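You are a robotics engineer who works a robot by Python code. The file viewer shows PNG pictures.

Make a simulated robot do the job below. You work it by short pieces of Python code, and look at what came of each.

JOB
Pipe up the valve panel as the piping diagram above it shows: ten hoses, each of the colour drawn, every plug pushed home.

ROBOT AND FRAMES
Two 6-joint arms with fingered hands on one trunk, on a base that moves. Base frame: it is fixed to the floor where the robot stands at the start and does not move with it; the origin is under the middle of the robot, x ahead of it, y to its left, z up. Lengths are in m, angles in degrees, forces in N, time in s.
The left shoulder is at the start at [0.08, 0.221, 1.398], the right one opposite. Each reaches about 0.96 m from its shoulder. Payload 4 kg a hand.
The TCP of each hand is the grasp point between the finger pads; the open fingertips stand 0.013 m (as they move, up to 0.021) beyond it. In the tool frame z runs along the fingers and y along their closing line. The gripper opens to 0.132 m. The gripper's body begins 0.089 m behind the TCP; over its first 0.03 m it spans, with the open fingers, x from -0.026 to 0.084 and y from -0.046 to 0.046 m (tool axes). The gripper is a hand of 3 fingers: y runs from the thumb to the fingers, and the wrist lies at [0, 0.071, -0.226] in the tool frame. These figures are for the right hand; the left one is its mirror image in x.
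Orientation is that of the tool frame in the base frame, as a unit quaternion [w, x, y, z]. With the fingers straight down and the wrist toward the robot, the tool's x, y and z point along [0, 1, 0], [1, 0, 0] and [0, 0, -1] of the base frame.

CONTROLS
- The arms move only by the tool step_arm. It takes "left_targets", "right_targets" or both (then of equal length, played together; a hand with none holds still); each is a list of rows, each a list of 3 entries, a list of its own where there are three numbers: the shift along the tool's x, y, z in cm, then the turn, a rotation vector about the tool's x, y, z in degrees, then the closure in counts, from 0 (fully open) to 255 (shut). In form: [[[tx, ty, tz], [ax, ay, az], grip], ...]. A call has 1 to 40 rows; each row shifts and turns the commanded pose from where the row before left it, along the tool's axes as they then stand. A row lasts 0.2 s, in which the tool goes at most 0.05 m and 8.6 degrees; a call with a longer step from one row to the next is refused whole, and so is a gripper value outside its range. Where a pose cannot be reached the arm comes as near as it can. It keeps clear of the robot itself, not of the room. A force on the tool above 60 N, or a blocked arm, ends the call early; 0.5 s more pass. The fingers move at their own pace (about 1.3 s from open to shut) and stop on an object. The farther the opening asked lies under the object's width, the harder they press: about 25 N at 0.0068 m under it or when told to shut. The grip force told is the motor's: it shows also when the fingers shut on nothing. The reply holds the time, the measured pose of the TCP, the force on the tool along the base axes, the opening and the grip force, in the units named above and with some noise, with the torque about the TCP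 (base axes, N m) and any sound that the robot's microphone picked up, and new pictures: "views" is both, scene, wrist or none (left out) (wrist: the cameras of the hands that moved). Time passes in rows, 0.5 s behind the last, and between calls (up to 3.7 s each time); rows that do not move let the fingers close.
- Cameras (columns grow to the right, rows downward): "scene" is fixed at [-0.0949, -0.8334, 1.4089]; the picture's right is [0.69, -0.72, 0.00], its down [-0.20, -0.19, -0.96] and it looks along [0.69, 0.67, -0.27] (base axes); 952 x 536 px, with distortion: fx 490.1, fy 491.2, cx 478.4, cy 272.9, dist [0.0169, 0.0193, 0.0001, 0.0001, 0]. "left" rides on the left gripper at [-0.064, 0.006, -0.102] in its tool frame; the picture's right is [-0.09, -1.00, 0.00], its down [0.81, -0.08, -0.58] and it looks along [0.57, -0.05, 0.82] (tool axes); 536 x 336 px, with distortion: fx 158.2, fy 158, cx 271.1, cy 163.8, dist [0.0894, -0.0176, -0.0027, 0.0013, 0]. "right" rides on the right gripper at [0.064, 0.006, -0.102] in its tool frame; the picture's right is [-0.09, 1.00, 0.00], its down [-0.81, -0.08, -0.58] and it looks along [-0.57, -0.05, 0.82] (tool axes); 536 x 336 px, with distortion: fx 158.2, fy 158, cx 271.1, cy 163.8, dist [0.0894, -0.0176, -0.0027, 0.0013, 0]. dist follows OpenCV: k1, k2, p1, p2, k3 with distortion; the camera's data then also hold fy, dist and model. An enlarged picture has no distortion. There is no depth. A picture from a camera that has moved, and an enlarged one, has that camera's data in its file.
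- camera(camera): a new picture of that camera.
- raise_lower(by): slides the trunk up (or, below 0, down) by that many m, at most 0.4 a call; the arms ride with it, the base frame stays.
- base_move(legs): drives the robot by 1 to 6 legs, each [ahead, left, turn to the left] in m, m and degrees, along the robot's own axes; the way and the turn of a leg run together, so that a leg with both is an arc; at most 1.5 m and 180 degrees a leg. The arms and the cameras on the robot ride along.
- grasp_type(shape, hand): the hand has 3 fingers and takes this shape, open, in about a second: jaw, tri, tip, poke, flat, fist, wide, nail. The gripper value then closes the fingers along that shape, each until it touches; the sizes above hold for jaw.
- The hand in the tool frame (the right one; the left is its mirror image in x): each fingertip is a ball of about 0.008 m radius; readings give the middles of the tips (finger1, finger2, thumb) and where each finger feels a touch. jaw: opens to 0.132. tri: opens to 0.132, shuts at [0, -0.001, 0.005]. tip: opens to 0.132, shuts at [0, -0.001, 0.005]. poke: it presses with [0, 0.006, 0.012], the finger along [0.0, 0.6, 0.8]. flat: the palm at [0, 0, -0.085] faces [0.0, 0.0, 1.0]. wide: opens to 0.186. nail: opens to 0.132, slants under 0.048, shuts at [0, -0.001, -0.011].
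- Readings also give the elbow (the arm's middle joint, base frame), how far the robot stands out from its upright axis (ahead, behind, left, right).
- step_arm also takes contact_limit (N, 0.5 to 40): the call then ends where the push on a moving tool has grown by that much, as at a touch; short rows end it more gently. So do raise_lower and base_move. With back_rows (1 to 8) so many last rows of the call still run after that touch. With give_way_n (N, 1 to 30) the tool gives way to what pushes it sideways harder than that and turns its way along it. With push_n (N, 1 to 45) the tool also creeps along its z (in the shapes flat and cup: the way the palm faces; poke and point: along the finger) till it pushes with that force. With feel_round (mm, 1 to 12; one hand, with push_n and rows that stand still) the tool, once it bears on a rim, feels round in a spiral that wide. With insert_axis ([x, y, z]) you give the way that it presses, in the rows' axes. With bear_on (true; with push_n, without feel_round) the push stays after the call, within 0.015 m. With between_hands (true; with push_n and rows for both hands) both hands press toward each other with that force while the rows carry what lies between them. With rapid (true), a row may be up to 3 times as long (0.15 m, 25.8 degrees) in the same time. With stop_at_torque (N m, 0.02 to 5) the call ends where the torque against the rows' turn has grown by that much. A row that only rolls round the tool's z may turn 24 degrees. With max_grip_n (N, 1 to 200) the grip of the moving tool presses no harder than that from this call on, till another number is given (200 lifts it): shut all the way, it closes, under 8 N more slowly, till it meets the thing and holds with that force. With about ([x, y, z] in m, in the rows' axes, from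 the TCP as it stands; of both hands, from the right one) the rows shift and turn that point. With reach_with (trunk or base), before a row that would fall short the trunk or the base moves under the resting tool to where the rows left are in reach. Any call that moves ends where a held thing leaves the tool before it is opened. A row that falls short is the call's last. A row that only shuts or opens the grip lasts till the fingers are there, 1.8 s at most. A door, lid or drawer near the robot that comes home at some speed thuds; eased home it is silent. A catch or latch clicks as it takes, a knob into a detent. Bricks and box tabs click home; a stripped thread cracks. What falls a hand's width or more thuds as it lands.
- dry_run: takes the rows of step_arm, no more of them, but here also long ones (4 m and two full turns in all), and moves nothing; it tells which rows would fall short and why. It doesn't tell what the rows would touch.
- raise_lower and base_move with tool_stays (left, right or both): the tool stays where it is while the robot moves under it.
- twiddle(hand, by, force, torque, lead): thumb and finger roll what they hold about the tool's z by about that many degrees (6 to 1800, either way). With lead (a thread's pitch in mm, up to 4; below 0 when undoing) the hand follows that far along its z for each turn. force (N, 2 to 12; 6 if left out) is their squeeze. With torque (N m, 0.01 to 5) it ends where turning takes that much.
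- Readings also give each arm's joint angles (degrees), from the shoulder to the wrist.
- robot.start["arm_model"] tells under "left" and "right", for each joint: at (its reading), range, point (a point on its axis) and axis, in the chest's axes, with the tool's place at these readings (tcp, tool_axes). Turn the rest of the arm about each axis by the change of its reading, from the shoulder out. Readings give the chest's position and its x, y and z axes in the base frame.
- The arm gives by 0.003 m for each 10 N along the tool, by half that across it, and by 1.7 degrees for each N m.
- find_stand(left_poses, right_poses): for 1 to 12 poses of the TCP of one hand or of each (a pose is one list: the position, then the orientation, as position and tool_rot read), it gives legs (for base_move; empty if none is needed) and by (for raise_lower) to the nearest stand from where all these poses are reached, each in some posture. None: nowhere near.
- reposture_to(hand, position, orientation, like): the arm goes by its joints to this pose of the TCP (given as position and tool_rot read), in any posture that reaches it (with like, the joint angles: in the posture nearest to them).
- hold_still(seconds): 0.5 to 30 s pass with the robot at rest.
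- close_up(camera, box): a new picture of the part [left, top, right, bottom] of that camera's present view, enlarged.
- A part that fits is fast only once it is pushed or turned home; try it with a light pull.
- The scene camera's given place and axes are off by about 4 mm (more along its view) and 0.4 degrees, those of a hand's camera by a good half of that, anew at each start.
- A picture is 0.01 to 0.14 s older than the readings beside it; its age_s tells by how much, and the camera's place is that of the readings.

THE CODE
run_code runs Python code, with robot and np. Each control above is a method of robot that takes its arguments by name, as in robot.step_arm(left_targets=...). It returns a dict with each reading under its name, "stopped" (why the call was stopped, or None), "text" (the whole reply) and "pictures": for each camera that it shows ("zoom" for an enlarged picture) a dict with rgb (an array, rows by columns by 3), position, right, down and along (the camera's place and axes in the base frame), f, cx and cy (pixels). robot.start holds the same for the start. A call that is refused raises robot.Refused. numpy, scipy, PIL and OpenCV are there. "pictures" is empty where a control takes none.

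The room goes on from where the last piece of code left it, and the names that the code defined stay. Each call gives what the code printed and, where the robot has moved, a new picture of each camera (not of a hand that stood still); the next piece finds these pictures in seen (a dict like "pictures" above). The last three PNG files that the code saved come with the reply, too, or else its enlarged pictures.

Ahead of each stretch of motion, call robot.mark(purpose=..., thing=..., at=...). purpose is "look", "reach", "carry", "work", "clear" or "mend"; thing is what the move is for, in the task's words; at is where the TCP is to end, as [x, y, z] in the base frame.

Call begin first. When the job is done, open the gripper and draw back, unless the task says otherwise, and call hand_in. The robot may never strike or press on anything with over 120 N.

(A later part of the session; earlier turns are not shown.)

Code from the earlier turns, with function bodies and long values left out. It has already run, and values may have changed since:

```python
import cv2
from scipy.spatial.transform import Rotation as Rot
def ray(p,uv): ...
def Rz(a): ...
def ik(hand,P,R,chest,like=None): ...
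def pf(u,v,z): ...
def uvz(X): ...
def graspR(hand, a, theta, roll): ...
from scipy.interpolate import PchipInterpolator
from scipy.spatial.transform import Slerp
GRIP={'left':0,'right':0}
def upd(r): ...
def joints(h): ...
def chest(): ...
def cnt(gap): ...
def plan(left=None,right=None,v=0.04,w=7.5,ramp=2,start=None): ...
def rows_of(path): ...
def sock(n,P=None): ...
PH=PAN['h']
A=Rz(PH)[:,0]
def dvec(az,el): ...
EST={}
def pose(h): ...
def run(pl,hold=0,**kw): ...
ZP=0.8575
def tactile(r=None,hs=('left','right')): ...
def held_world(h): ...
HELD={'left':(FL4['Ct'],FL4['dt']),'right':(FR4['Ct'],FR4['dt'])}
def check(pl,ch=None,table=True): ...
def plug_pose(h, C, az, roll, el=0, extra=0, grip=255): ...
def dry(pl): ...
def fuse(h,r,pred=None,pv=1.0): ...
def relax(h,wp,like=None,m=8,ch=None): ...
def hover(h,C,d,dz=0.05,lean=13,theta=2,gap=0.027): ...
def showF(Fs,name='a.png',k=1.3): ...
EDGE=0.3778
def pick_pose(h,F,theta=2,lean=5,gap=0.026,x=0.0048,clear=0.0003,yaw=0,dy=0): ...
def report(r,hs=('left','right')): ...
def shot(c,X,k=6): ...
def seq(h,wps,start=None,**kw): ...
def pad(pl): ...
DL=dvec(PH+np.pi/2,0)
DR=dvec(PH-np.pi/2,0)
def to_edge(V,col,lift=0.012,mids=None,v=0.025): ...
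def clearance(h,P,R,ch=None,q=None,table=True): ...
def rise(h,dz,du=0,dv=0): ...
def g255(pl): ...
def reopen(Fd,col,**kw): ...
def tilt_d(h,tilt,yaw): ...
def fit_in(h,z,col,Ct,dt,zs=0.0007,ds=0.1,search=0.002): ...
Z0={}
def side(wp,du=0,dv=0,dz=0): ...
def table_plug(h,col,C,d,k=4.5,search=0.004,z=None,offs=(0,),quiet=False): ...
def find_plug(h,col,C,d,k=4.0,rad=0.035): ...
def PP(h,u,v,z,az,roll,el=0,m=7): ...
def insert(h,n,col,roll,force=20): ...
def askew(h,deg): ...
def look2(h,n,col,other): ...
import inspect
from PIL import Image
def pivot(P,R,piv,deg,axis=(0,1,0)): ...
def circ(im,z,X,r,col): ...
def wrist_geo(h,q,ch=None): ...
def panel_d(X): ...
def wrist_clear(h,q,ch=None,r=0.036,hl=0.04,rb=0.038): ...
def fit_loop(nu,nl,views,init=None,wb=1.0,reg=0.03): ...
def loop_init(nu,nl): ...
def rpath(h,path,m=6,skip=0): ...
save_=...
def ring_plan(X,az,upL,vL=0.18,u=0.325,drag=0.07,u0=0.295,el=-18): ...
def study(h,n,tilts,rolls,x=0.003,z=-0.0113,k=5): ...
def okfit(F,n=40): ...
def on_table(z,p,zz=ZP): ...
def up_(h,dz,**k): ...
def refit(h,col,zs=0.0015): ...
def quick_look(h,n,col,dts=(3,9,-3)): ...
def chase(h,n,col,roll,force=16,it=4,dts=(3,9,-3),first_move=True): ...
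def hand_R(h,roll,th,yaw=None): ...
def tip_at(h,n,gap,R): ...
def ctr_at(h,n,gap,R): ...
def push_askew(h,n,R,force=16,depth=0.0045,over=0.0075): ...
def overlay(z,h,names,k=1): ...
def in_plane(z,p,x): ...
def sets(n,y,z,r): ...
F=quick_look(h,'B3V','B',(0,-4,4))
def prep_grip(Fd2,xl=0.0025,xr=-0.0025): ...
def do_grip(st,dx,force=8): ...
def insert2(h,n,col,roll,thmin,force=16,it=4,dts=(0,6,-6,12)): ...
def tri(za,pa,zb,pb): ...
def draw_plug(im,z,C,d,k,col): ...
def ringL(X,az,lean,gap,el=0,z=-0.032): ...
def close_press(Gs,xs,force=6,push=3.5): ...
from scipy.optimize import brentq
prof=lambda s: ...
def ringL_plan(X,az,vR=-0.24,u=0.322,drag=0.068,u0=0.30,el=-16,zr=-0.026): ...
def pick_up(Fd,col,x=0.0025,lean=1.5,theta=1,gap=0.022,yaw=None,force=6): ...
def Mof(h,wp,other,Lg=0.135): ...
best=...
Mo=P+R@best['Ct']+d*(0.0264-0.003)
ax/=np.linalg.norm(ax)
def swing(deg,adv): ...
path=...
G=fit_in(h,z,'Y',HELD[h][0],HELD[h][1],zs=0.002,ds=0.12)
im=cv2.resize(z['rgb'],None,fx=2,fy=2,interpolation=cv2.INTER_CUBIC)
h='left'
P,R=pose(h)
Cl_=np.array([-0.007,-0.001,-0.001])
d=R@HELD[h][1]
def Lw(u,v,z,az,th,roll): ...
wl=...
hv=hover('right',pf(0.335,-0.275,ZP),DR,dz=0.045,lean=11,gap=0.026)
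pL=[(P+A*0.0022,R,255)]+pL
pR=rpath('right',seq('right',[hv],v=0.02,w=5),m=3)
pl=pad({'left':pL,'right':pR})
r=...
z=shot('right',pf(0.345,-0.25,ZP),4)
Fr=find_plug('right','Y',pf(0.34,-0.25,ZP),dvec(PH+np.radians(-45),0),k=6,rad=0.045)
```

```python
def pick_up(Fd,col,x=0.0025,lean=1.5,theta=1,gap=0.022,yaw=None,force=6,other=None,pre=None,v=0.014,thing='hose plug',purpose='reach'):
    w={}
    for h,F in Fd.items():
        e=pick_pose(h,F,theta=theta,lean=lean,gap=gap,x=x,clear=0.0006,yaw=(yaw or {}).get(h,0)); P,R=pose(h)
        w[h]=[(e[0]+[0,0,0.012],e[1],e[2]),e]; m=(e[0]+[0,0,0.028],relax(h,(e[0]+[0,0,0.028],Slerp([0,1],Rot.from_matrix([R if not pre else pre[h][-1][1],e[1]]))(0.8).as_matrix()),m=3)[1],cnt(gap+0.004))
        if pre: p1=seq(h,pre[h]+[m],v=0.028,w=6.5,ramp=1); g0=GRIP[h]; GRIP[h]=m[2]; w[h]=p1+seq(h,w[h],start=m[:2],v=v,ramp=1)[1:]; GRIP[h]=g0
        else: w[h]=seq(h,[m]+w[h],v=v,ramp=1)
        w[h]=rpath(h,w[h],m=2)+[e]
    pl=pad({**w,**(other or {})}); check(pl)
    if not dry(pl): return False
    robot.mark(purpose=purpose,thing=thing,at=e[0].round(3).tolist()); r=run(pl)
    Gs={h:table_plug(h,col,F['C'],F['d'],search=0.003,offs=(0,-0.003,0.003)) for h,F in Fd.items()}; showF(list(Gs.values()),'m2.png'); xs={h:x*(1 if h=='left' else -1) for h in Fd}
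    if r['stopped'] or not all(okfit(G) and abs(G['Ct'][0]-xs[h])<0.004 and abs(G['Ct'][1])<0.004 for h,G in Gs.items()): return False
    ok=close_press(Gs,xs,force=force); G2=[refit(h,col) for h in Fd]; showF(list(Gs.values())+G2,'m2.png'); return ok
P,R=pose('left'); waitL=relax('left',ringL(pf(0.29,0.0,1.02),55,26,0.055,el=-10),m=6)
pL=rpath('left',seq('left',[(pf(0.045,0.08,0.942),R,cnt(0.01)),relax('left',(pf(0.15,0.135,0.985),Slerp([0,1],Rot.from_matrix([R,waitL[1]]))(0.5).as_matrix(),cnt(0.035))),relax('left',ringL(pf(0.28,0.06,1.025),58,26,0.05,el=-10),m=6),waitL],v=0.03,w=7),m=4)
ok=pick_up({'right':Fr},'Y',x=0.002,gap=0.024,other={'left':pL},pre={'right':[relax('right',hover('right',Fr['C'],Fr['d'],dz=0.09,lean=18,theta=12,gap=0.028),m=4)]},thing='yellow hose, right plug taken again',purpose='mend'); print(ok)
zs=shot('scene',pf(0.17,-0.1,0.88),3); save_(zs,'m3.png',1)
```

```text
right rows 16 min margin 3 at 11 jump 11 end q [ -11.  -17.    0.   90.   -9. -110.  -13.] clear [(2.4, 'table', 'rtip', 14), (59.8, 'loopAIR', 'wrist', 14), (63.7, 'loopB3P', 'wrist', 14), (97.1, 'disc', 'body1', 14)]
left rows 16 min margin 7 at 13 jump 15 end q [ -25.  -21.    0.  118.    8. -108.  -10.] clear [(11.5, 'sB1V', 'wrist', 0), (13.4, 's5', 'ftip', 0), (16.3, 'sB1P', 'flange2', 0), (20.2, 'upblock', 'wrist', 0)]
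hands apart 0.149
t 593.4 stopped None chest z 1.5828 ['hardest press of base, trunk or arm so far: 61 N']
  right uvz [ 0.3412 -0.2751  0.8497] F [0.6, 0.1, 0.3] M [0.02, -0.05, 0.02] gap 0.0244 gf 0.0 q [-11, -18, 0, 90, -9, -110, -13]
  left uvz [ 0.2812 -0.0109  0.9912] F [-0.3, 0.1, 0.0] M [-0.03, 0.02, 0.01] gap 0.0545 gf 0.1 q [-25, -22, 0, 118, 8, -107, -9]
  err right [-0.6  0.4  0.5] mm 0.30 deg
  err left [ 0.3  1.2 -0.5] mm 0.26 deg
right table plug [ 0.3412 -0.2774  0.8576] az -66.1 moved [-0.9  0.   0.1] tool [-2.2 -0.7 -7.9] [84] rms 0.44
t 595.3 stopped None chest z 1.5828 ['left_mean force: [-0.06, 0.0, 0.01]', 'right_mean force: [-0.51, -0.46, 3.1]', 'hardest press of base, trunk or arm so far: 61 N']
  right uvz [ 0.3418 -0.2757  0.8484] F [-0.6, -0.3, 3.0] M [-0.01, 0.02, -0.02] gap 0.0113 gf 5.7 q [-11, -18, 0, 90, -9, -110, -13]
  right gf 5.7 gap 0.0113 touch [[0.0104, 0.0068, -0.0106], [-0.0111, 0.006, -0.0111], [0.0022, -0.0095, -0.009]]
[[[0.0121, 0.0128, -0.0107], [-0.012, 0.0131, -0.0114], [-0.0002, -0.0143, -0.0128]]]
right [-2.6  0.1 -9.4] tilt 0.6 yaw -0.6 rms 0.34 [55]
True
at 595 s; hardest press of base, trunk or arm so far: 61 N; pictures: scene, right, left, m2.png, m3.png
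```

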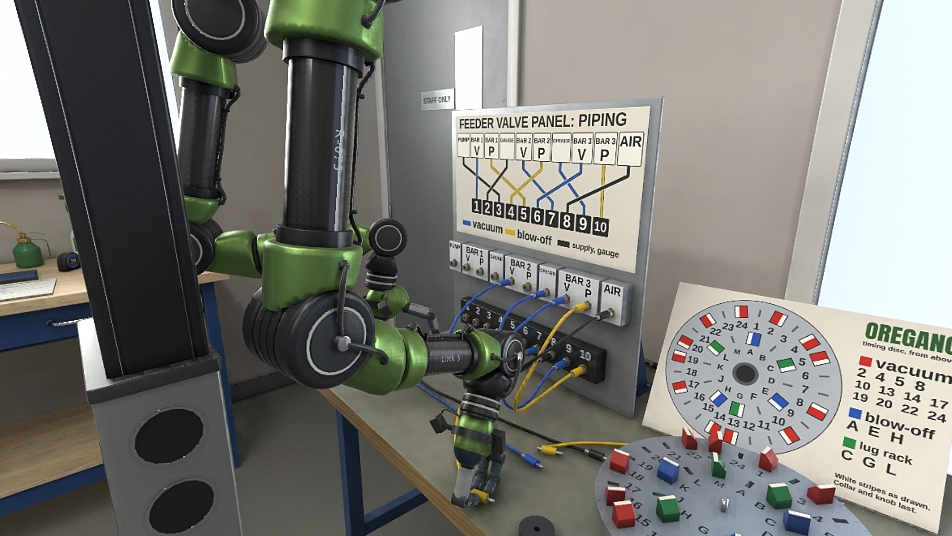

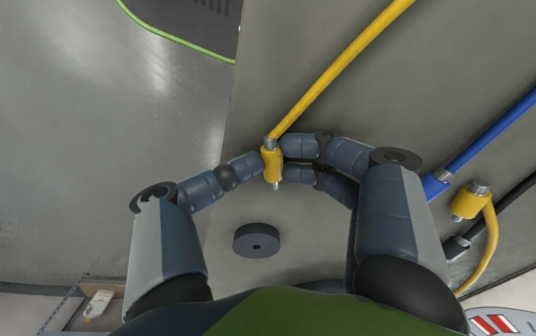

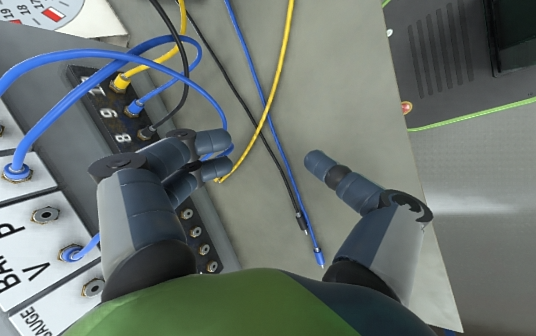

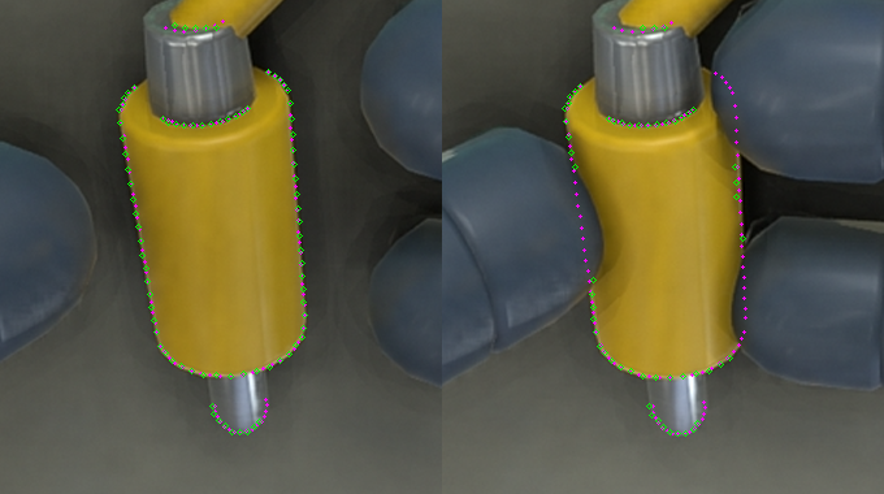

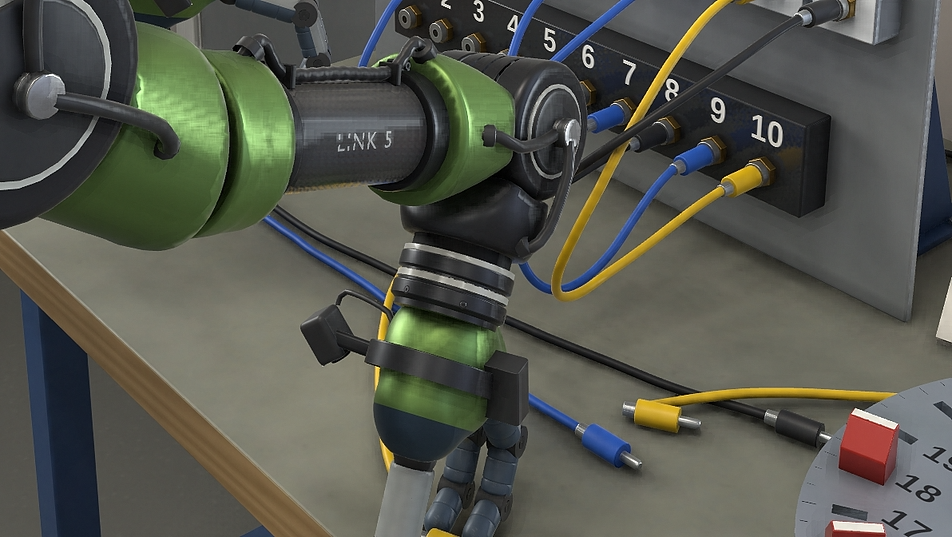

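```python
upR=plug_pose('right',pf(0.372,-0.305,0.985),-108,35,el=24)
wr=[PP('right',0.343,-0.28,0.88,-74,7,8,m=4),PP('right',0.355,-0.293,0.925,-92,18,18,m=5),upR]
hv=ringL(pf(0.305,-0.10,1.0),56,24,0.055,el=-12)
pR=rpath('right',seq('right',wr,v=0.022),m=3); pL=seq('left',[hv],v=0.012,w=4); pl=pad({'right':pR,'left':pL}); check(pl,table=False)
if dry(pl):
    robot.mark(purpose='mend',thing='yellow hose lifted for the ring',at=upR[0].round(3).tolist())
    r=run(pl); tactile(hs=['right'])
    za=shot('left',pf(0.26,-0.12,0.9),1.0); zb=shot('scene',pf(0.24,-0.12,0.92),3.0); save_(za,'m1.png'); save_(zb,'m2.png',1)
    if not r['stopped']: G=refit('right','Y')
```

```text
right rows 11 min margin 5 at 0 jump 9 end q [ -39.  -35.    0.  119.   -9. -108.   57.] clear [(61.0, 'loopAIR', 'wrist', 0), (64.7, 'loopB3P', 'wrist', 0), (89.4, 'disc', 'ftip', 7), (112.2, 'loopB3V', 'wrist', 0)]
left rows 11 min margin 6 at 4 jump 2 end q [ -42.  -11.    0.  106.   15. -109.   10.] clear [(41.4, 'loopB2V', 'fdj', 0), (61.5, 'loopB3V', 'fdj', 10), (70.7, 'loopOPEN', 'fk', 11), (78.5, 'loopAIR', 'fdj', 11)]
hands apart 0.057
t 598.1 stopped None chest z 1.5834 ['hardest press of base, trunk or arm so far: 61 N']
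  right uvz [ 0.3673 -0.3073  0.9768] F [-0.2, -0.3, -0.4] M [-0.01, -0.05, -0.02] gap 0.0107 gf 6.7 q [-41, -36, 0, 119, -9, -108, 59]
  left uvz [ 0.2981 -0.1122  0.9716] F [0.9, 0.1, 0.4] M [-0.03, 0.0, -0.02] gap 0.0545 gf 0.1 q [-43, -12, 0, 107, 14, -109, 10]
  err right [-0.1  0.2 -0.1] mm 0.29 deg
  err left [-0.4  0.2  0.2] mm 0.30 deg
  right gf 6.7 gap 0.0107 touch [[0.01, 0.0071, -0.0105], [-0.0114, 0.006, -0.0114], [-0.0004, -0.007, -0.0109]]
right [-3.2  0.3 -8.3] tilt -0.3 yaw -0.7 rms 0.24 [62]
at 598 s; hardest press of base, trunk or arm so far: 61 N; pictures: scene, right, left, m1.png, m2.png
```

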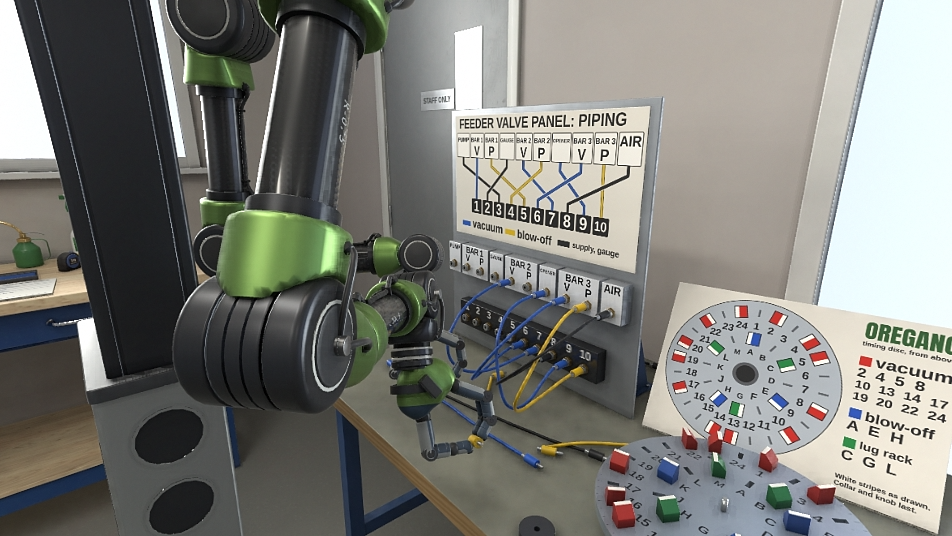

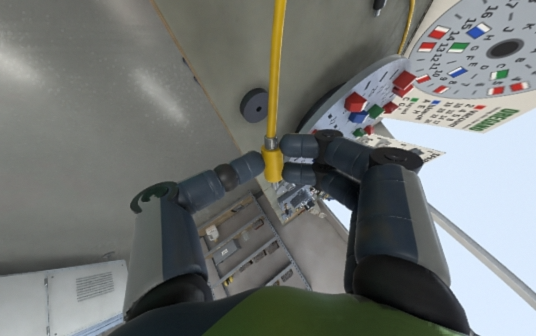

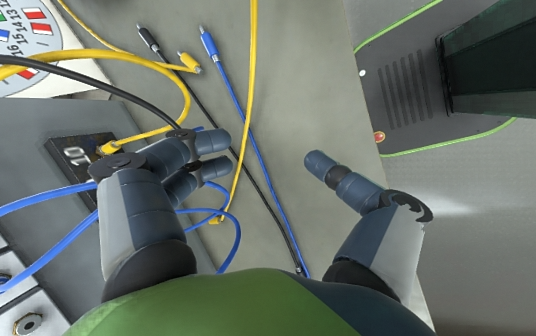

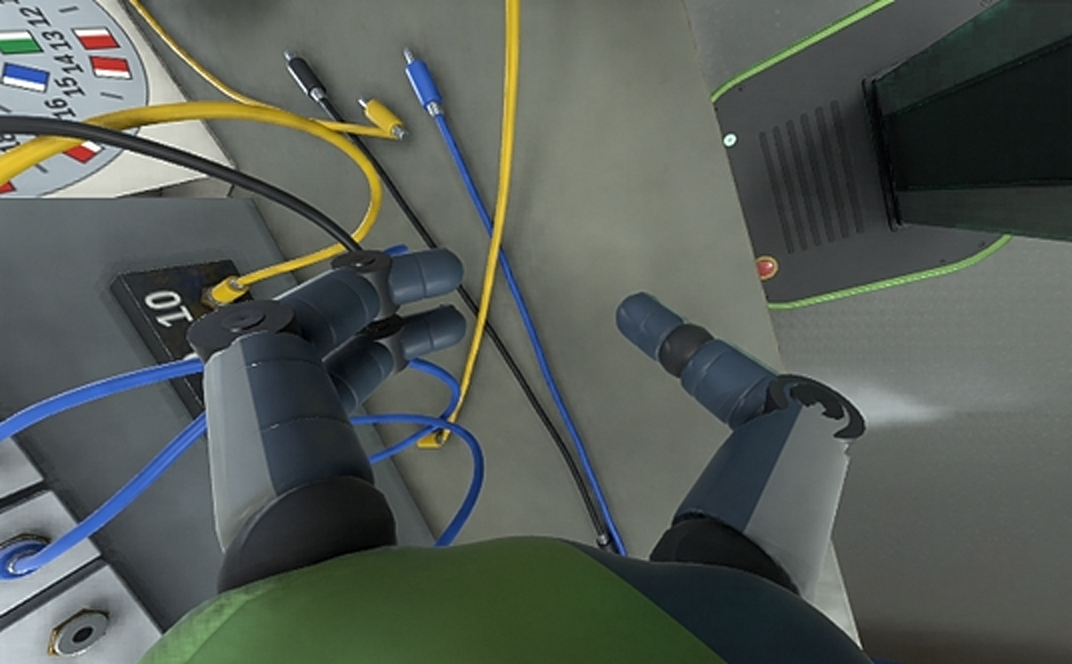

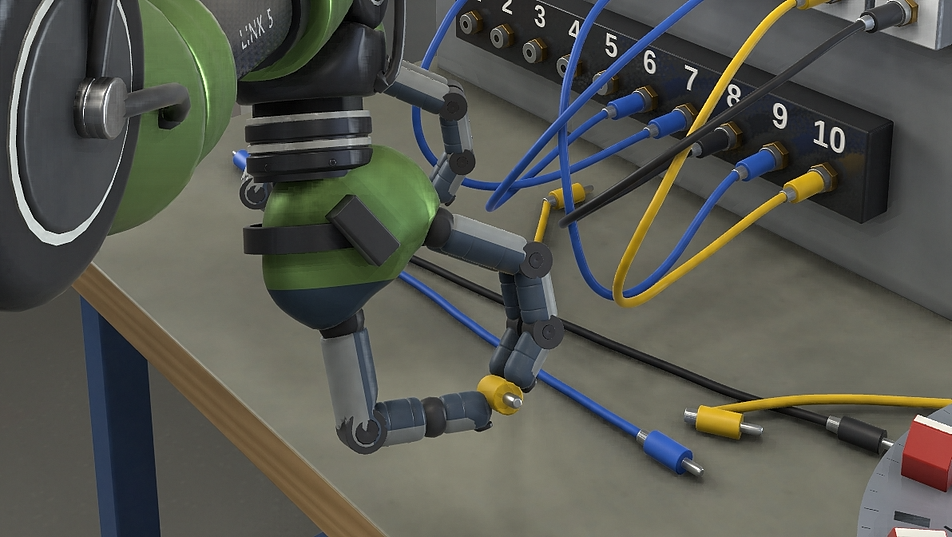

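```python
def hose_pts(z,pts,Cp):
    Xs=[]
    for p in pts:
        o_,v=ray(z,np.array(p)/2); f=lambda t:(o_+v*t)[2]-(0.857+(prof(np.linalg.norm((o_+v*t-Cp)[:2]))-0.857)*(Cp[2]-0.857)/0.127); t=brentq(f,0.05,0.6); Xs.append(o_+v*t); print(uvz(Xs[-1]),round(np.linalg.norm((Xs[-1]-Cp)[:2]),3))
    return np.array(Xs)
def ring_point(Xs,zz):
    Xd=PchipInterpolator(np.arange(len(Xs)),Xs)(np.linspace(0,len(Xs)-1,200)); i=np.argmin(np.abs(Xd[:,2]-zz)); dd=Rz(PH).T@(Xd[i+8]-Xd[max(0,i-8)]); az=np.degrees(np.arctan2(dd[1],dd[0])); print('ring',uvz(Xd[i]),az); return Xd[i],az
Xs=hose_pts(za,[(513,5),(510,80),(505,160),(495,240),(483,315),(468,375),(448,430)],held_world('right')[0]); X,az=ring_point(Xs,0.892)
src=inspect.getsource(ringL_plan).replace("pf(u0,vR+0.19,0.94)","pf(u0,vR+0.19,0.945)").replace("pf(0.31,vR+0.28,0.96)","pf(0.31,vR+0.28,0.985)").replace("pf(u,vR+0.375,0.93)","pf(u,vR+0.375,0.945)"); exec(src)
HELD['left']=(np.array([0.002,0,-0.008]),tilt_d('left',1,0))
pl,p2,at,wl=ringL_plan(X,az+4); print(dry(pl))
```

```text
[ 0.3137 -0.2243  0.9283] 0.1
[ 0.2966 -0.2088  0.9147] 0.123
[ 0.271  -0.1849  0.8969] 0.157
[ 0.2342 -0.1496  0.8793] 0.208
[ 0.1877 -0.1021  0.8641] 0.274
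[ 0.1387 -0.0533  0.857 ] 0.343
[ 0.082  -0.0009  0.857 ] 0.421
ring [ 0.2625 -0.1769  0.8922] 43.57063129451597
left rows 9 min margin 6 at 0 jump 6 end q [-43.   6.   0.  70.  16. -94.  -3.] clear [(8.5, 'loopB3P', 'fk', 8), (16.5, 'table', 'ttip', 8), (16.6, 'loopAIR', 'fk', 5), (27.7, 'loopOPEN', 'fk', 6)]
right rows 9 min margin 7 at 0 jump 1 end q [ -40.  -35.    0.  119.   -9. -108.   58.] clear [(99.5, 'disc', 'ftip', 0), (120.3, 'table', 'ttip', 0), (142.1, 'loopB3P', 'rk', 0), (147.2, 'loopAIR', 'rk', 0)]
hands apart 0.033
left rows 29 min margin 8 at 22 jump 37 end q [  -1.  -22.    0.  102.   -1. -107.    2.] clear [(6.9, 'table', 'ttip', 19), (8.5, 'loopB3P', 'fk', 0), (22.6, 'loopAIR', 'fp', 1), (24.4, 'loopOPEN', 'fk', 2)]
right rows 29 min margin 7 at 0 jump 4 end q [   1.  -19.    0.   94.   -2. -104.   -0.] clear [(4.9, 'table', 'ttip', 19), (65.9, 'loopB3P', 'rk', 18), (69.5, 'loopAIR', 'wrist', 19), (72.5, 'disc', 'fk', 29)]
hands apart 0.042
True
at 598 s; hardest press of base, trunk or arm so far: 61 N; pictures: scene
```

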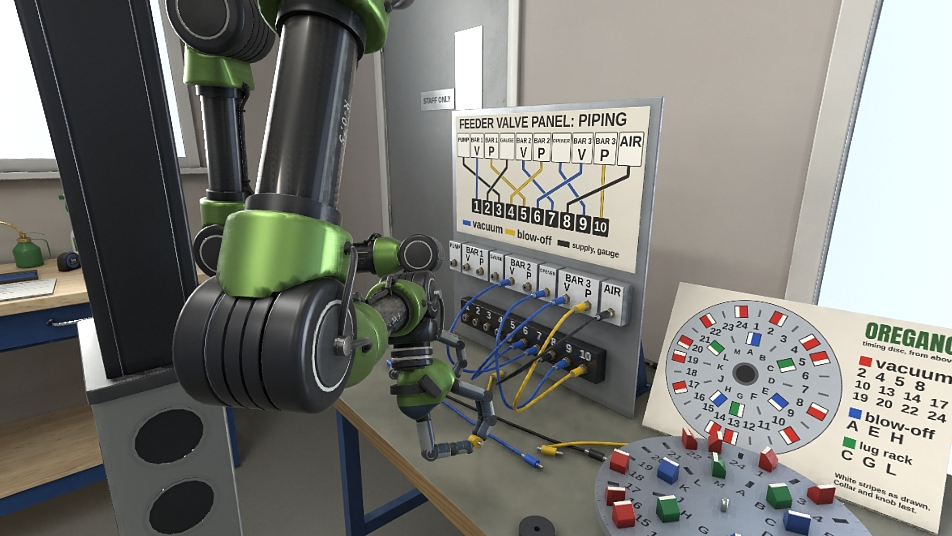

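```python
X,az=ring_point(Xs,0.897); pl,p2,at,wl=ringL_plan(X,az+6)
g=cnt(0.042); pl['left']=[pl['left'][0]]+[(a,b,g) for a,b,c in pl['left'][1:-1]]+[pl['left'][-1]]
if dry(pl):
    robot.mark(purpose='mend',thing='yellow hose, to lead its far end',at=at[0].round(3).tolist()); r=run(pl)
    if not r['stopped'] and dry(p2):
        robot.mark(purpose='mend',thing='yellow hose, far end to the front',at=wl[-1][0].round(3).tolist()); r=run(p2); tactile(hs=['right'])
        if not r['stopped']:
            Fl=find_plug('left','Y',pf(0.32,0.175,ZP),DL,rad=0.045); G=refit('right','Y'); showF([Fl,G],'m2.png')
```

```text
ring [ 0.2713 -0.1852  0.897 ] 43.333930480720966
left rows 9 min margin 6 at 0 jump 6 end q [-45.   6.   0.  71.  17. -94.   1.] clear [(11.3, 'loopB3P', 'fk', 8), (20.6, 'loopAIR', 'fk', 5), (21.3, 'table', 'ttip', 8), (36.2, 'loopOPEN', 'fk', 5)]
right rows 9 min margin 7 at 0 jump 1 end q [ -40.  -35.    0.  119.   -9. -108.   58.] clear [(99.5, 'disc', 'ftip', 0), (120.3, 'table', 'ttip', 0), (142.1, 'loopB3P', 'rk', 0), (147.2, 'loopAIR', 'rk', 0)]
hands apart 0.028
left rows 29 min margin 8 at 22 jump 36 end q [  -1.  -22.    0.  102.   -1. -107.    2.] clear [(6.9, 'table', 'ttip', 19), (11.3, 'loopB3P', 'fk', 0), (26.7, 'loopAIR', 'fk', 2), (32.1, 'loopOPEN', 'fk', 2)]
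right rows 29 min margin 7 at 0 jump 4 end q [   1.  -19.    0.   94.   -2. -104.   -0.] clear [(4.9, 'table', 'ttip', 19), (65.9, 'loopB3P', 'rk', 18), (69.5, 'loopAIR', 'wrist', 19), (72.5, 'disc', 'fk', 29)]
hands apart 0.036
t 602.2 stopped None chest z 1.5834 ['hardest press of base, trunk or arm so far: 61 N']
  left uvz [ 0.2689 -0.1973  0.8749] F [-0.4, -0.2, -1.0] M [0.01, 0.05, -0.02] gap 0.0001 gf 6.0 q [-46, 5, 0, 72, 17, -94, 1]
  err left [-0.8 -0.7  1. ] mm 0.36 deg
t 609.3 stopped None chest z 1.584 ['hardest press of base, trunk or arm so far: 61 N']
  left uvz [0.3139 0.1506 0.8898] F [-1.2, 0.3, -0.4] M [0.01, 0.0, 0.0] gap 0.081 gf 0.0 q [-1, -22, 0, 102, -1, -107, 2]
  right uvz [ 0.3207 -0.3037  0.8539] F [-0.7, -0.3, 0.3] M [0.02, 0.04, 0.0] gap 0.0101 gf 6.3 q [1, -20, 0, 94, -2, -104, 0]
  err left [ 0.7 -0.6 -1.1] mm 0.34 deg
  err right [0.1 1.4 0.3] mm 0.20 deg
  right gf 6.3 gap 0.0101 touch [[0.0099, 0.0067, -0.0118], [-0.0112, 0.006, -0.0107], [-0.0003, -0.0067, -0.0113]]
left table plug [0.3318 0.1809 0.8574] az 82.1 moved [-0.8 -3.7 -0.1] tool [ 29.3 -24.8  28.4] [89] rms 0.36
right [-2.4  0.3 -9.1] tilt 3.0 yaw -2.7 rms 0.37 [63]
at 609 s; hardest press of base, trunk or arm so far: 61 N; pictures: scene, right, left, m2.png
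```

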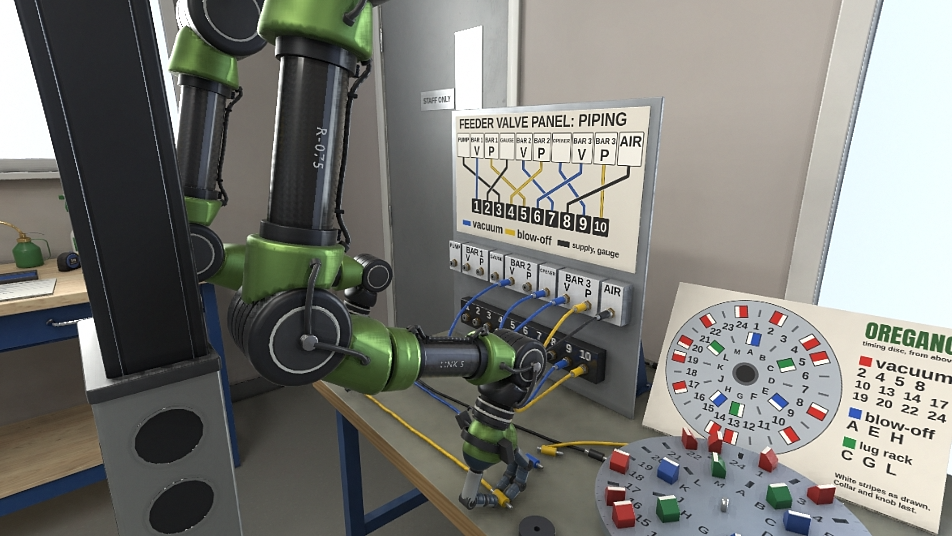

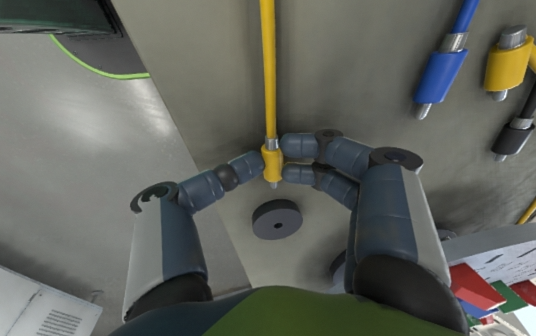

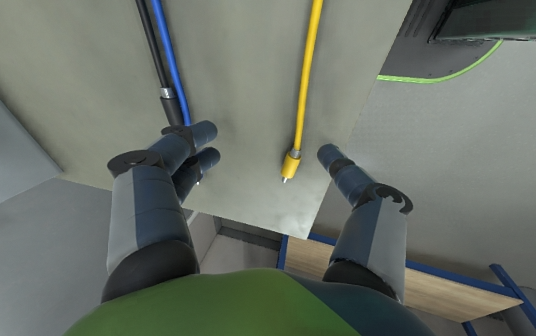

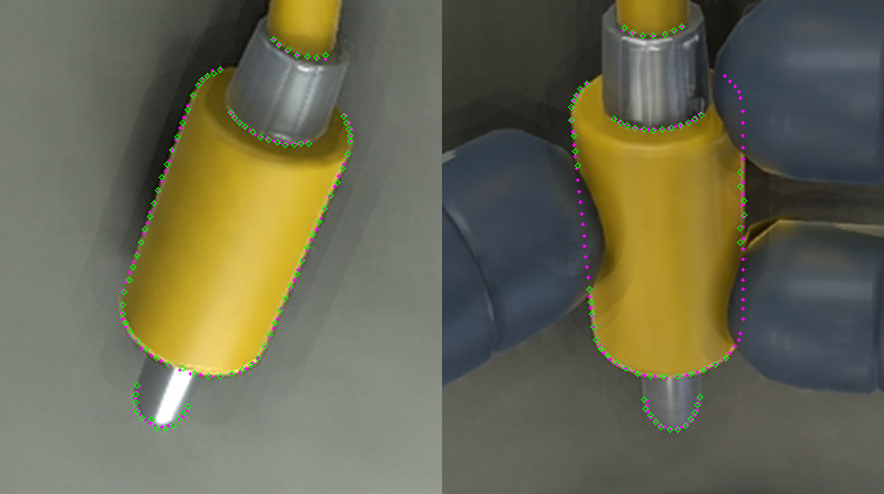

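```python
ok=pick_up({'left':Fl},'Y',x=0.002,lean=3,thing='yellow hose, left plug taken again',purpose='mend'); Fd=Fd2=None
if ok:
    HELD['left']=(HELD['left'][0]+[0,0,-0.0008],HELD['left'][1])
    V={'left':0.180,'right':0.180-0.4868}; Fd=to_edge(V,'Y',lift=0.005)
    if Fd and all(okfit(F) and abs(uvz(F['C'])[0]-EDGE)<0.005 for F in Fd.values()):
        Fd2=reopen(Fd,'Y',x=0.0026,theta={'left':8.5,'right':7},z={'left':-0.0104,'right':-0.0114},lean=26); showF(list(Fd.values())+list(Fd2.values()),'m2.png')
    elif Fd: showF(list(Fd.values()),'m2.png')
```

```text
left rows 7 min margin 3 at 4 jump 5 end q [   4.  -16.    0.   89.   -8. -109.  -12.] clear [(2.9, 'table', 'ttip', 6), (132.6, 'loopB2V', 'cam', 0), (196.5, 'loopB3V', 'cam', 0), (214.5, 'pB2V', 'wrist', 6)]
hands apart 0.282
t 611.3 stopped None chest z 1.584 ['hardest press of base, trunk or arm so far: 61 N']
  left uvz [0.3312 0.1792 0.8502] F [-0.1, -0.2, 0.0] M [0.01, 0.0, 0.02] gap 0.0233 gf 0.1 q [4, -17, 0, 90, -8, -109, -12]
  err left [0.1 0.3 0.6] mm 0.11 deg
left table plug [0.3323 0.1806 0.8574] az 82.2 moved [-0.6 -0.2 -0.1] tool [ 1.3 -0.9 -7.2] [80] rms 0.65
t 613.0 stopped None chest z 1.584 ['left_mean force: [-0.42, 0.08, 2.71]', 'right_mean force: [-0.03, 0.2, -0.15]', 'hardest press of base, trunk or arm so far: 61 N']
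  left uvz [0.3327 0.1791 0.8492] F [-1.6, -0.9, 1.2] M [0.0, 0.05, -0.01] gap 0.0115 gf 6.0 q [4, -17, 0, 90, -8, -109, -12]
  left gf 6.0 gap 0.0115 touch [[-0.0092, 0.0072, -0.0104], [0.0119, 0.006, -0.0113], [-0.0007, -0.0076, -0.0098]]
[[[-0.012, 0.0128, -0.0107], [0.0132, 0.0129, -0.0111], [0.0003, -0.0141, -0.0123]]]
left [ 3.7 -0.7 -7.8] tilt 0.5 yaw -4.7 rms 0.35 [63]
left rows 6 min margin 6 at 0 jump 6 end q [  7. -34.   0. 101.  -4. -83.  -3.] clear [(2.4, 'table', 'ttip', 0), (140.5, 'loopB2V', 'wrist', 0), (215.9, 'pB2V', 'wrist', 0), (217.1, 'sB1P', 'wrist', 0)]
right rows 6 min margin 11 at 0 jump 5 end q [  1. -34.   0. 101.  -2. -83.   3.] clear [(5.2, 'table', 'ttip', 0), (72.8, 'disc', 'fk', 4), (89.8, 'loopAIR', 'wrist', 0), (91.1, 'loopB3P', 'wrist', 0)]
hands apart 0.302
t 614.8 stopped None chest z 1.5829 ['hardest press of base, trunk or arm so far: 61 N']
  left uvz [0.3728 0.1761 0.8498] F [0.3, 0.2, 1.0] M [-0.03, 0.0, 0.0] gap 0.011 gf 5.9 q [7, -34, 0, 101, -4, -82, -3]
  right uvz [ 0.3736 -0.305   0.8494] F [0.7, 0.1, 0.5] M [-0.01, 0.04, 0.01] gap 0.0103 gf 6.1 q [0, -35, 0, 101, -2, -83, 3]
  err left [-0.3 -0.7 -0.4] mm 0.15 deg
  err right [-0.3 -0.  -0.1] mm 0.15 deg
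  left gf 5.9 gap 0.011 touch [[-0.0091, 0.0072, -0.0108], [0.0109, 0.0057, -0.0109], [0.0013, -0.0075, -0.012]]
  right gf 6.1 gap 0.0103 touch [[0.0104, 0.0076, -0.0105], [-0.0112, 0.006, -0.0112], [-0.0001, -0.0063, -0.0123]]
left table plug [0.3765 0.1791 0.8575] az 96.2 moved [ 0.2 -0.9 -0. ] tool [ 3.5 -0.2 -8.4] [60] rms 0.46
right table plug [ 0.3767 -0.3076  0.8575] az -93.9 moved [ 0.  -0.8  0. ] tool [-3.1  0.5 -8.5] [60] rms 0.46
t 616.9 stopped None chest z 1.5828 ['hardest press of base, trunk or arm so far: 61 N']
  left uvz [0.3719 0.1783 0.8475] F [-0.4, 0.2, 0.7] M [-0.02, 0.0, 0.0] gap 0.02 gf 0.1 q [-4, -34, 0, 100, -4, -81, 16]
  right uvz [ 0.3714 -0.3069  0.8466] F [0.2, -0.2, -0.2] M [0.0, -0.03, 0.02] gap 0.0204 gf 0.1 q [-7, -34, 0, 100, -2, -81, 16]
  err left [-0.2 -0.2 -0.2] mm 0.20 deg
  err right [-0.1 -0.1 -0.3] mm 0.18 deg
left table plug [0.3738 0.1786 0.8574] az 94.4 moved [ 2.3 -0.8 -0. ] tool [ 1.9  2.7 -9.6] [70] rms 0.60
right table plug [ 0.3743 -0.3071  0.8574] az -92.6 moved [ 2.   0.3 -0.1] tool [ -1.7   2.2 -10.8] [81] rms 0.60
at 617 s; hardest press of base, trunk or arm so far: 61 N; pictures: scene, right, left, m2.png
```

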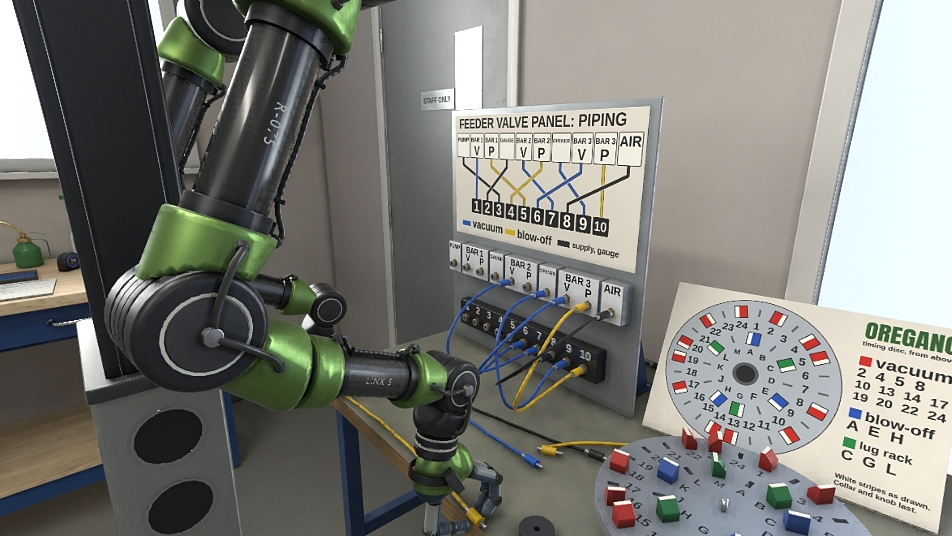

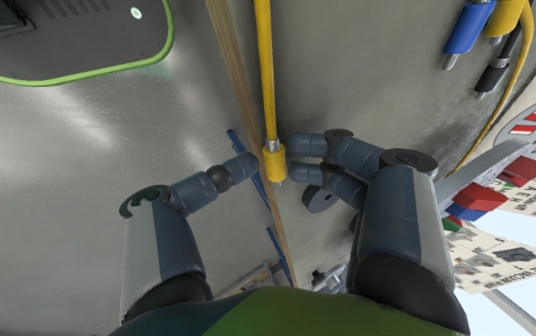

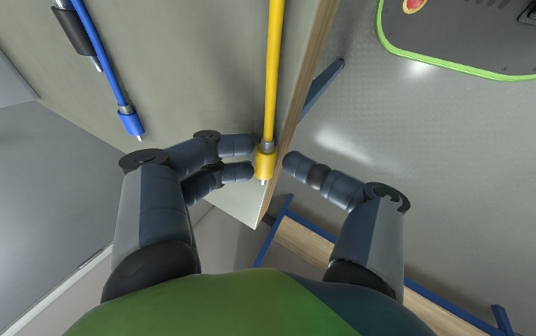

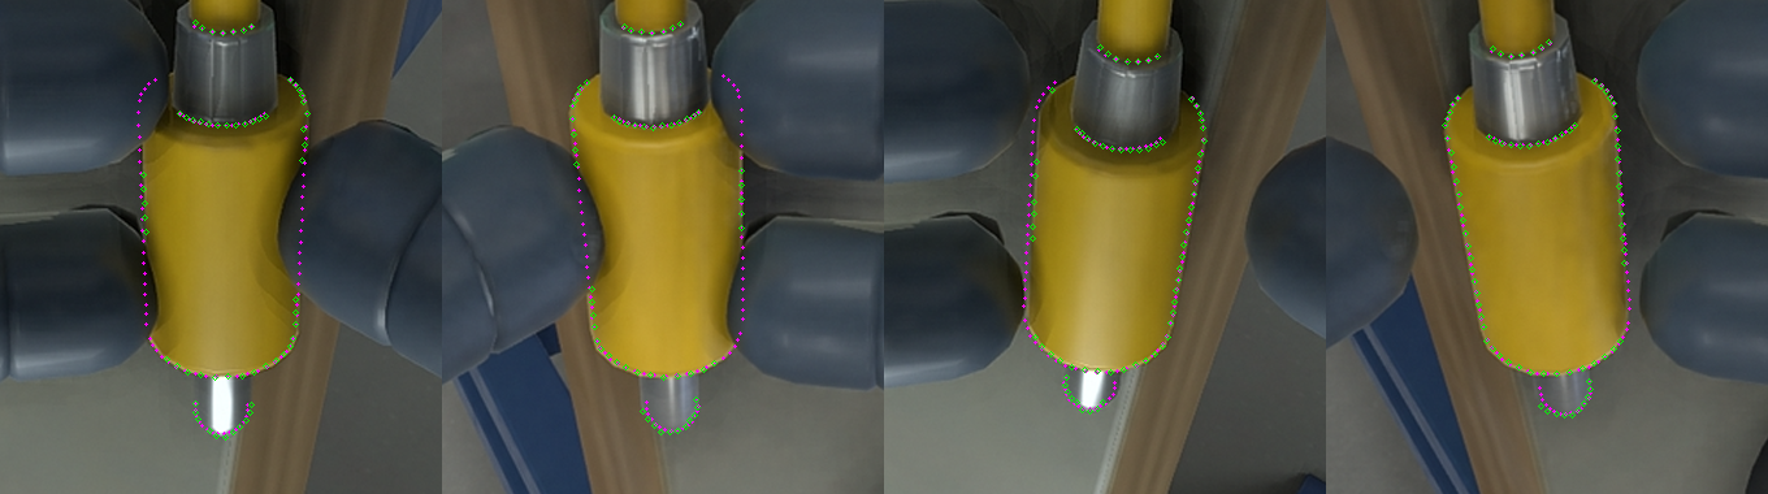

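```python
st,dx=prep_grip(Fd2,0.0025,-0.0025); dz={'left':-0.0004,'right':0.0}
robot.mark(purpose='reach',thing='yellow hose plugs, deeper grip',at=pose('left')[0].round(3).tolist())
r=upd(robot.step_arm(**{h+'_targets':[[[round(dx[h]*100,3),0,dz[h]*100],[0,0,0],GRIP[h]]]+[[[0,0,0],[0,0,0],255]]*2 for h in st},max_grip_n=6.5))
for h in st: EST[h]=(st[h][0]+st[h][1][:,2]*dz[h],st[h][1]); GRIP[h]=255
tactile(); print(r['left_contact_force'],r['right_contact_force'],HELD); Gs=[refit(h,'Y',zs=0.001) for h in st]; showF(Gs,'m2.png')
```

```text
left gf 6.7 gap 0.0104 touch [[-0.0104, 0.0074, -0.0112], [0.0114, 0.0079, -0.0089], [-0.0003, -0.0073, -0.011]]
  right gf 6.3 gap 0.0122 touch [[0.0108, 0.0071, -0.0125], [-0.0115, 0.0073, -0.0095], [-0.0005, -0.0068, -0.0125]]
[0.4, 0.9, 0.3] [0.5, -0.9, -0.1] {'left': (array([ 0.0025,  0.0003, -0.0106]), array([ 0.9856, -0.0087,  0.1691])), 'right': (array([-0.0025,  0.0003, -0.0116]), array([-0.9908, -0.0087,  0.1349]))}
left [ 3.4  0.7 -8.5] tilt 8.7 yaw 0.2 rms 0.46 [62]
right [ -2.2   0.8 -11.6] tilt 7.3 yaw 1.1 rms 0.44 [59]
at 618 s; hardest press of base, trunk or arm so far: 61 N; pictures: scene, right, left, m2.png
```

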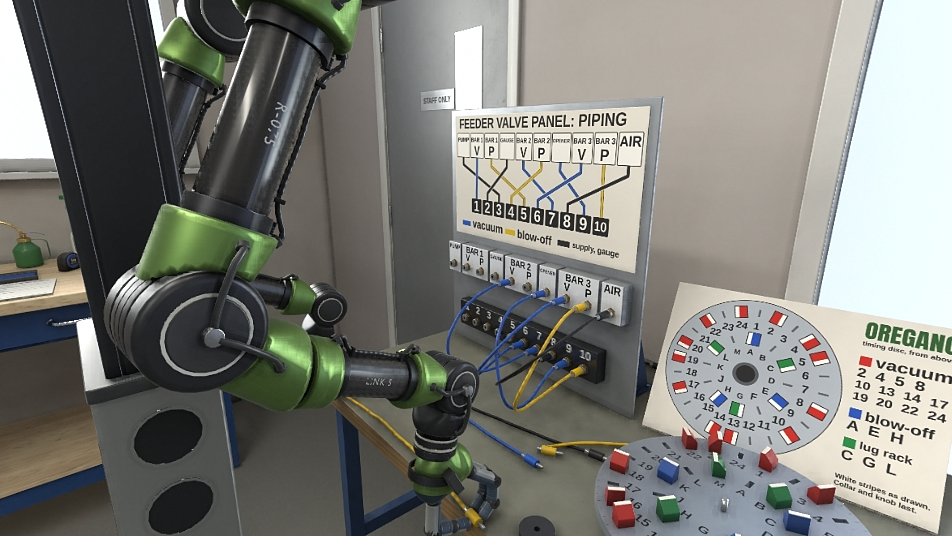

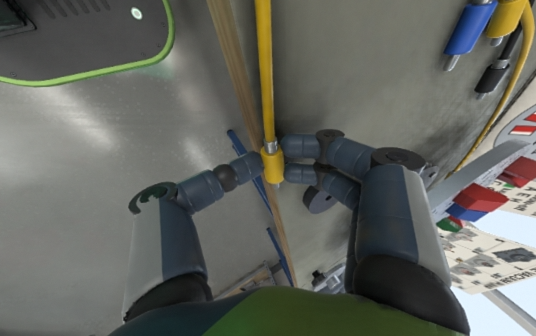

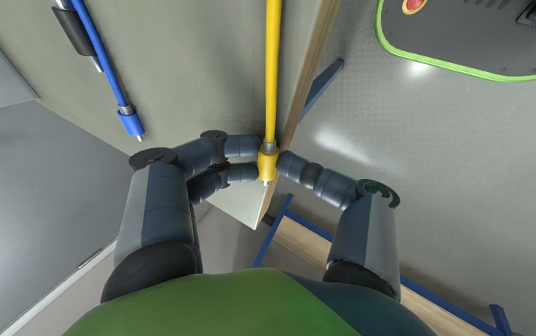

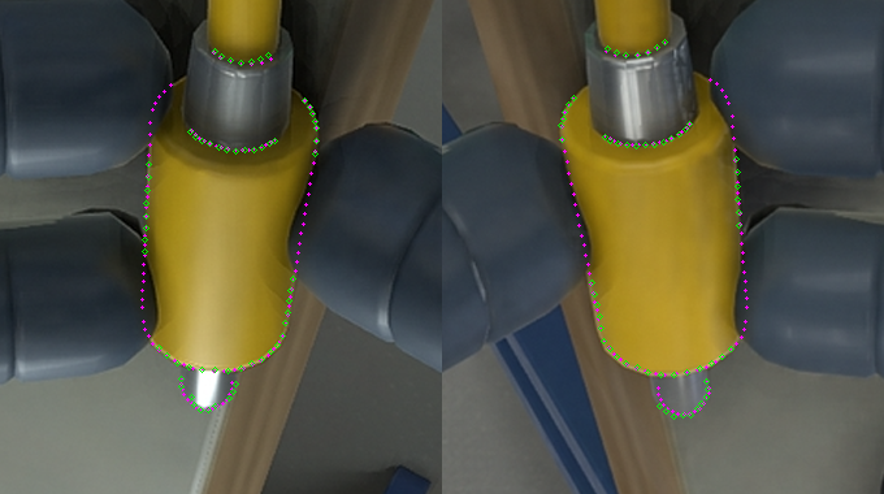

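```python
for h in st: Z0[h]=HELD[h][0][2]
rollL=58; RL=hand_R('left',rollL,9)
wl=[side(rise('left',0.022),dv=-0.004),PP('left',0.35,0.165,0.925,82,28,12),PP('left',0.28,0.15,0.95,62,37,15),PP('left',0.185,0.125,0.955,36,48,10),PP('left',0.10,0.072,0.943,12,56,3),tip_at('left','5',0.02,RL),tip_at('left','5',0.008,RL)]
wr=[side(rise('right',0.018),dv=0.003),PP('right',0.365,-0.295,0.888,-93,25,6),PP('right',0.355,-0.285,0.888,-97,23,6),PP('right',0.345,-0.275,0.886,-101,21,6),PP('right',0.34,-0.268,0.885,-104,20,6),PP('right',0.337,-0.266,0.885,-105,20,6),PP('right',0.336,-0.265,0.885,-105,20,6)]
pl=g255(plan(left=wl,right=wr,v=0.026,w=6.5)); pl={h:rpath(h,p,m=3) for h,p in pl.items()}; check(pl,table=False)
print([round(float(np.linalg.norm(a[0]-b[0])),3) for a,b in zip(pl['left'],pl['right'])][::3])
if dry(pl):
    robot.mark(purpose='carry',thing='yellow hose to socket 5',at=wl[-1][0].round(3).tolist())
    r=run(pl); tactile()
    if not r['stopped']: F=quick_look('left','5','Y',(0,7,-7,14)); showF([F],'m2.png')
    if not r['stopped'] and F['good'] and F['tilt']>5 and F['Ct'][2]<-0.0065: ok=insert2('left','5','Y',rollL,8.3,force=15,dts=(0,7,-7,14))
```

```text
left rows 22 min margin 22 at 5 jump 12 end q [  2.  14.   0.  62.  19. -70. -91.] clear [(18.5, 's5', 'ftip', 22), (20.8, 'sB1P', 'wrist', 22), (21.8, 'sB1V', 'wrist', 22), (26.8, 'p6', 'ftip', 22)]
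right rows 22 min margin 16 at 18 jump 5 end q [-22. -23.   0.  99.   4. -99.  43.] clear [(73.6, 'disc', 'fk', 0), (84.8, 'loopB3P', 'rk', 22), (109.1, 'loopAIR', 'wrist', 22), (127.8, 'loopOPEN', 'cam', 22)]
hands apart 0.218
[0.484, 0.47, 0.456, 0.443, 0.436, 0.426, 0.412, 0.407]
t 623.2 stopped None chest z 1.5834 ['hardest press of base, trunk or arm so far: 61 N']
  left uvz [0.035  0.016  0.9284] F [0.2, 0.3, -0.6] M [0.0, 0.0, -0.04] gap 0.0105 gf 6.3 q [2, 14, 0, 62, 19, -71, -91]
  right uvz [ 0.3331 -0.2666  0.8733] F [-0.2, 0.8, 0.0] M [0.0, -0.01, 0.0] gap 0.0122 gf 7.1 q [-22, -24, 0, 100, 4, -98, 43]
  err left [ 1.5  1.1 -1.1] mm 0.20 deg
  err right [-0.2 -0.2 -0.3] mm 0.21 deg
  left gf 6.3 gap 0.0105 touch [[-0.0106, 0.0074, -0.011], [0.0109, 0.0079, -0.0086], [0.0003, -0.0072, -0.011]]
  right gf 7.1 gap 0.0122 touch [[0.0109, 0.0069, -0.0126], [-0.0111, 0.0059, -0.01], [0.0003, -0.0077, -0.0118]]
left anchor [0.5 0.5 0.2] [ 3.1  0.6 -8.2] tilt 9.1 yaw 1.2 rms 0.37 [59] dev 1.0
left 5 tip u,v,z mm [ 6.3  1.2 -1. ] az -0.5 el 0.6
left anchor [ 0. -0.  0.] [ 3.2  0.6 -8.1] tilt 9.1 yaw 1.1 rms 0.36 [58] dev 0.0
left 5 tip u,v,z mm [ 6.3  1.2 -1.1] az -0.5 el 0.5
  turn 0.7 wrist 6
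NOT in 5
at 623 s; hardest press of base, trunk or arm so far: 61 N; pictures: scene, right, left, m2.png
```

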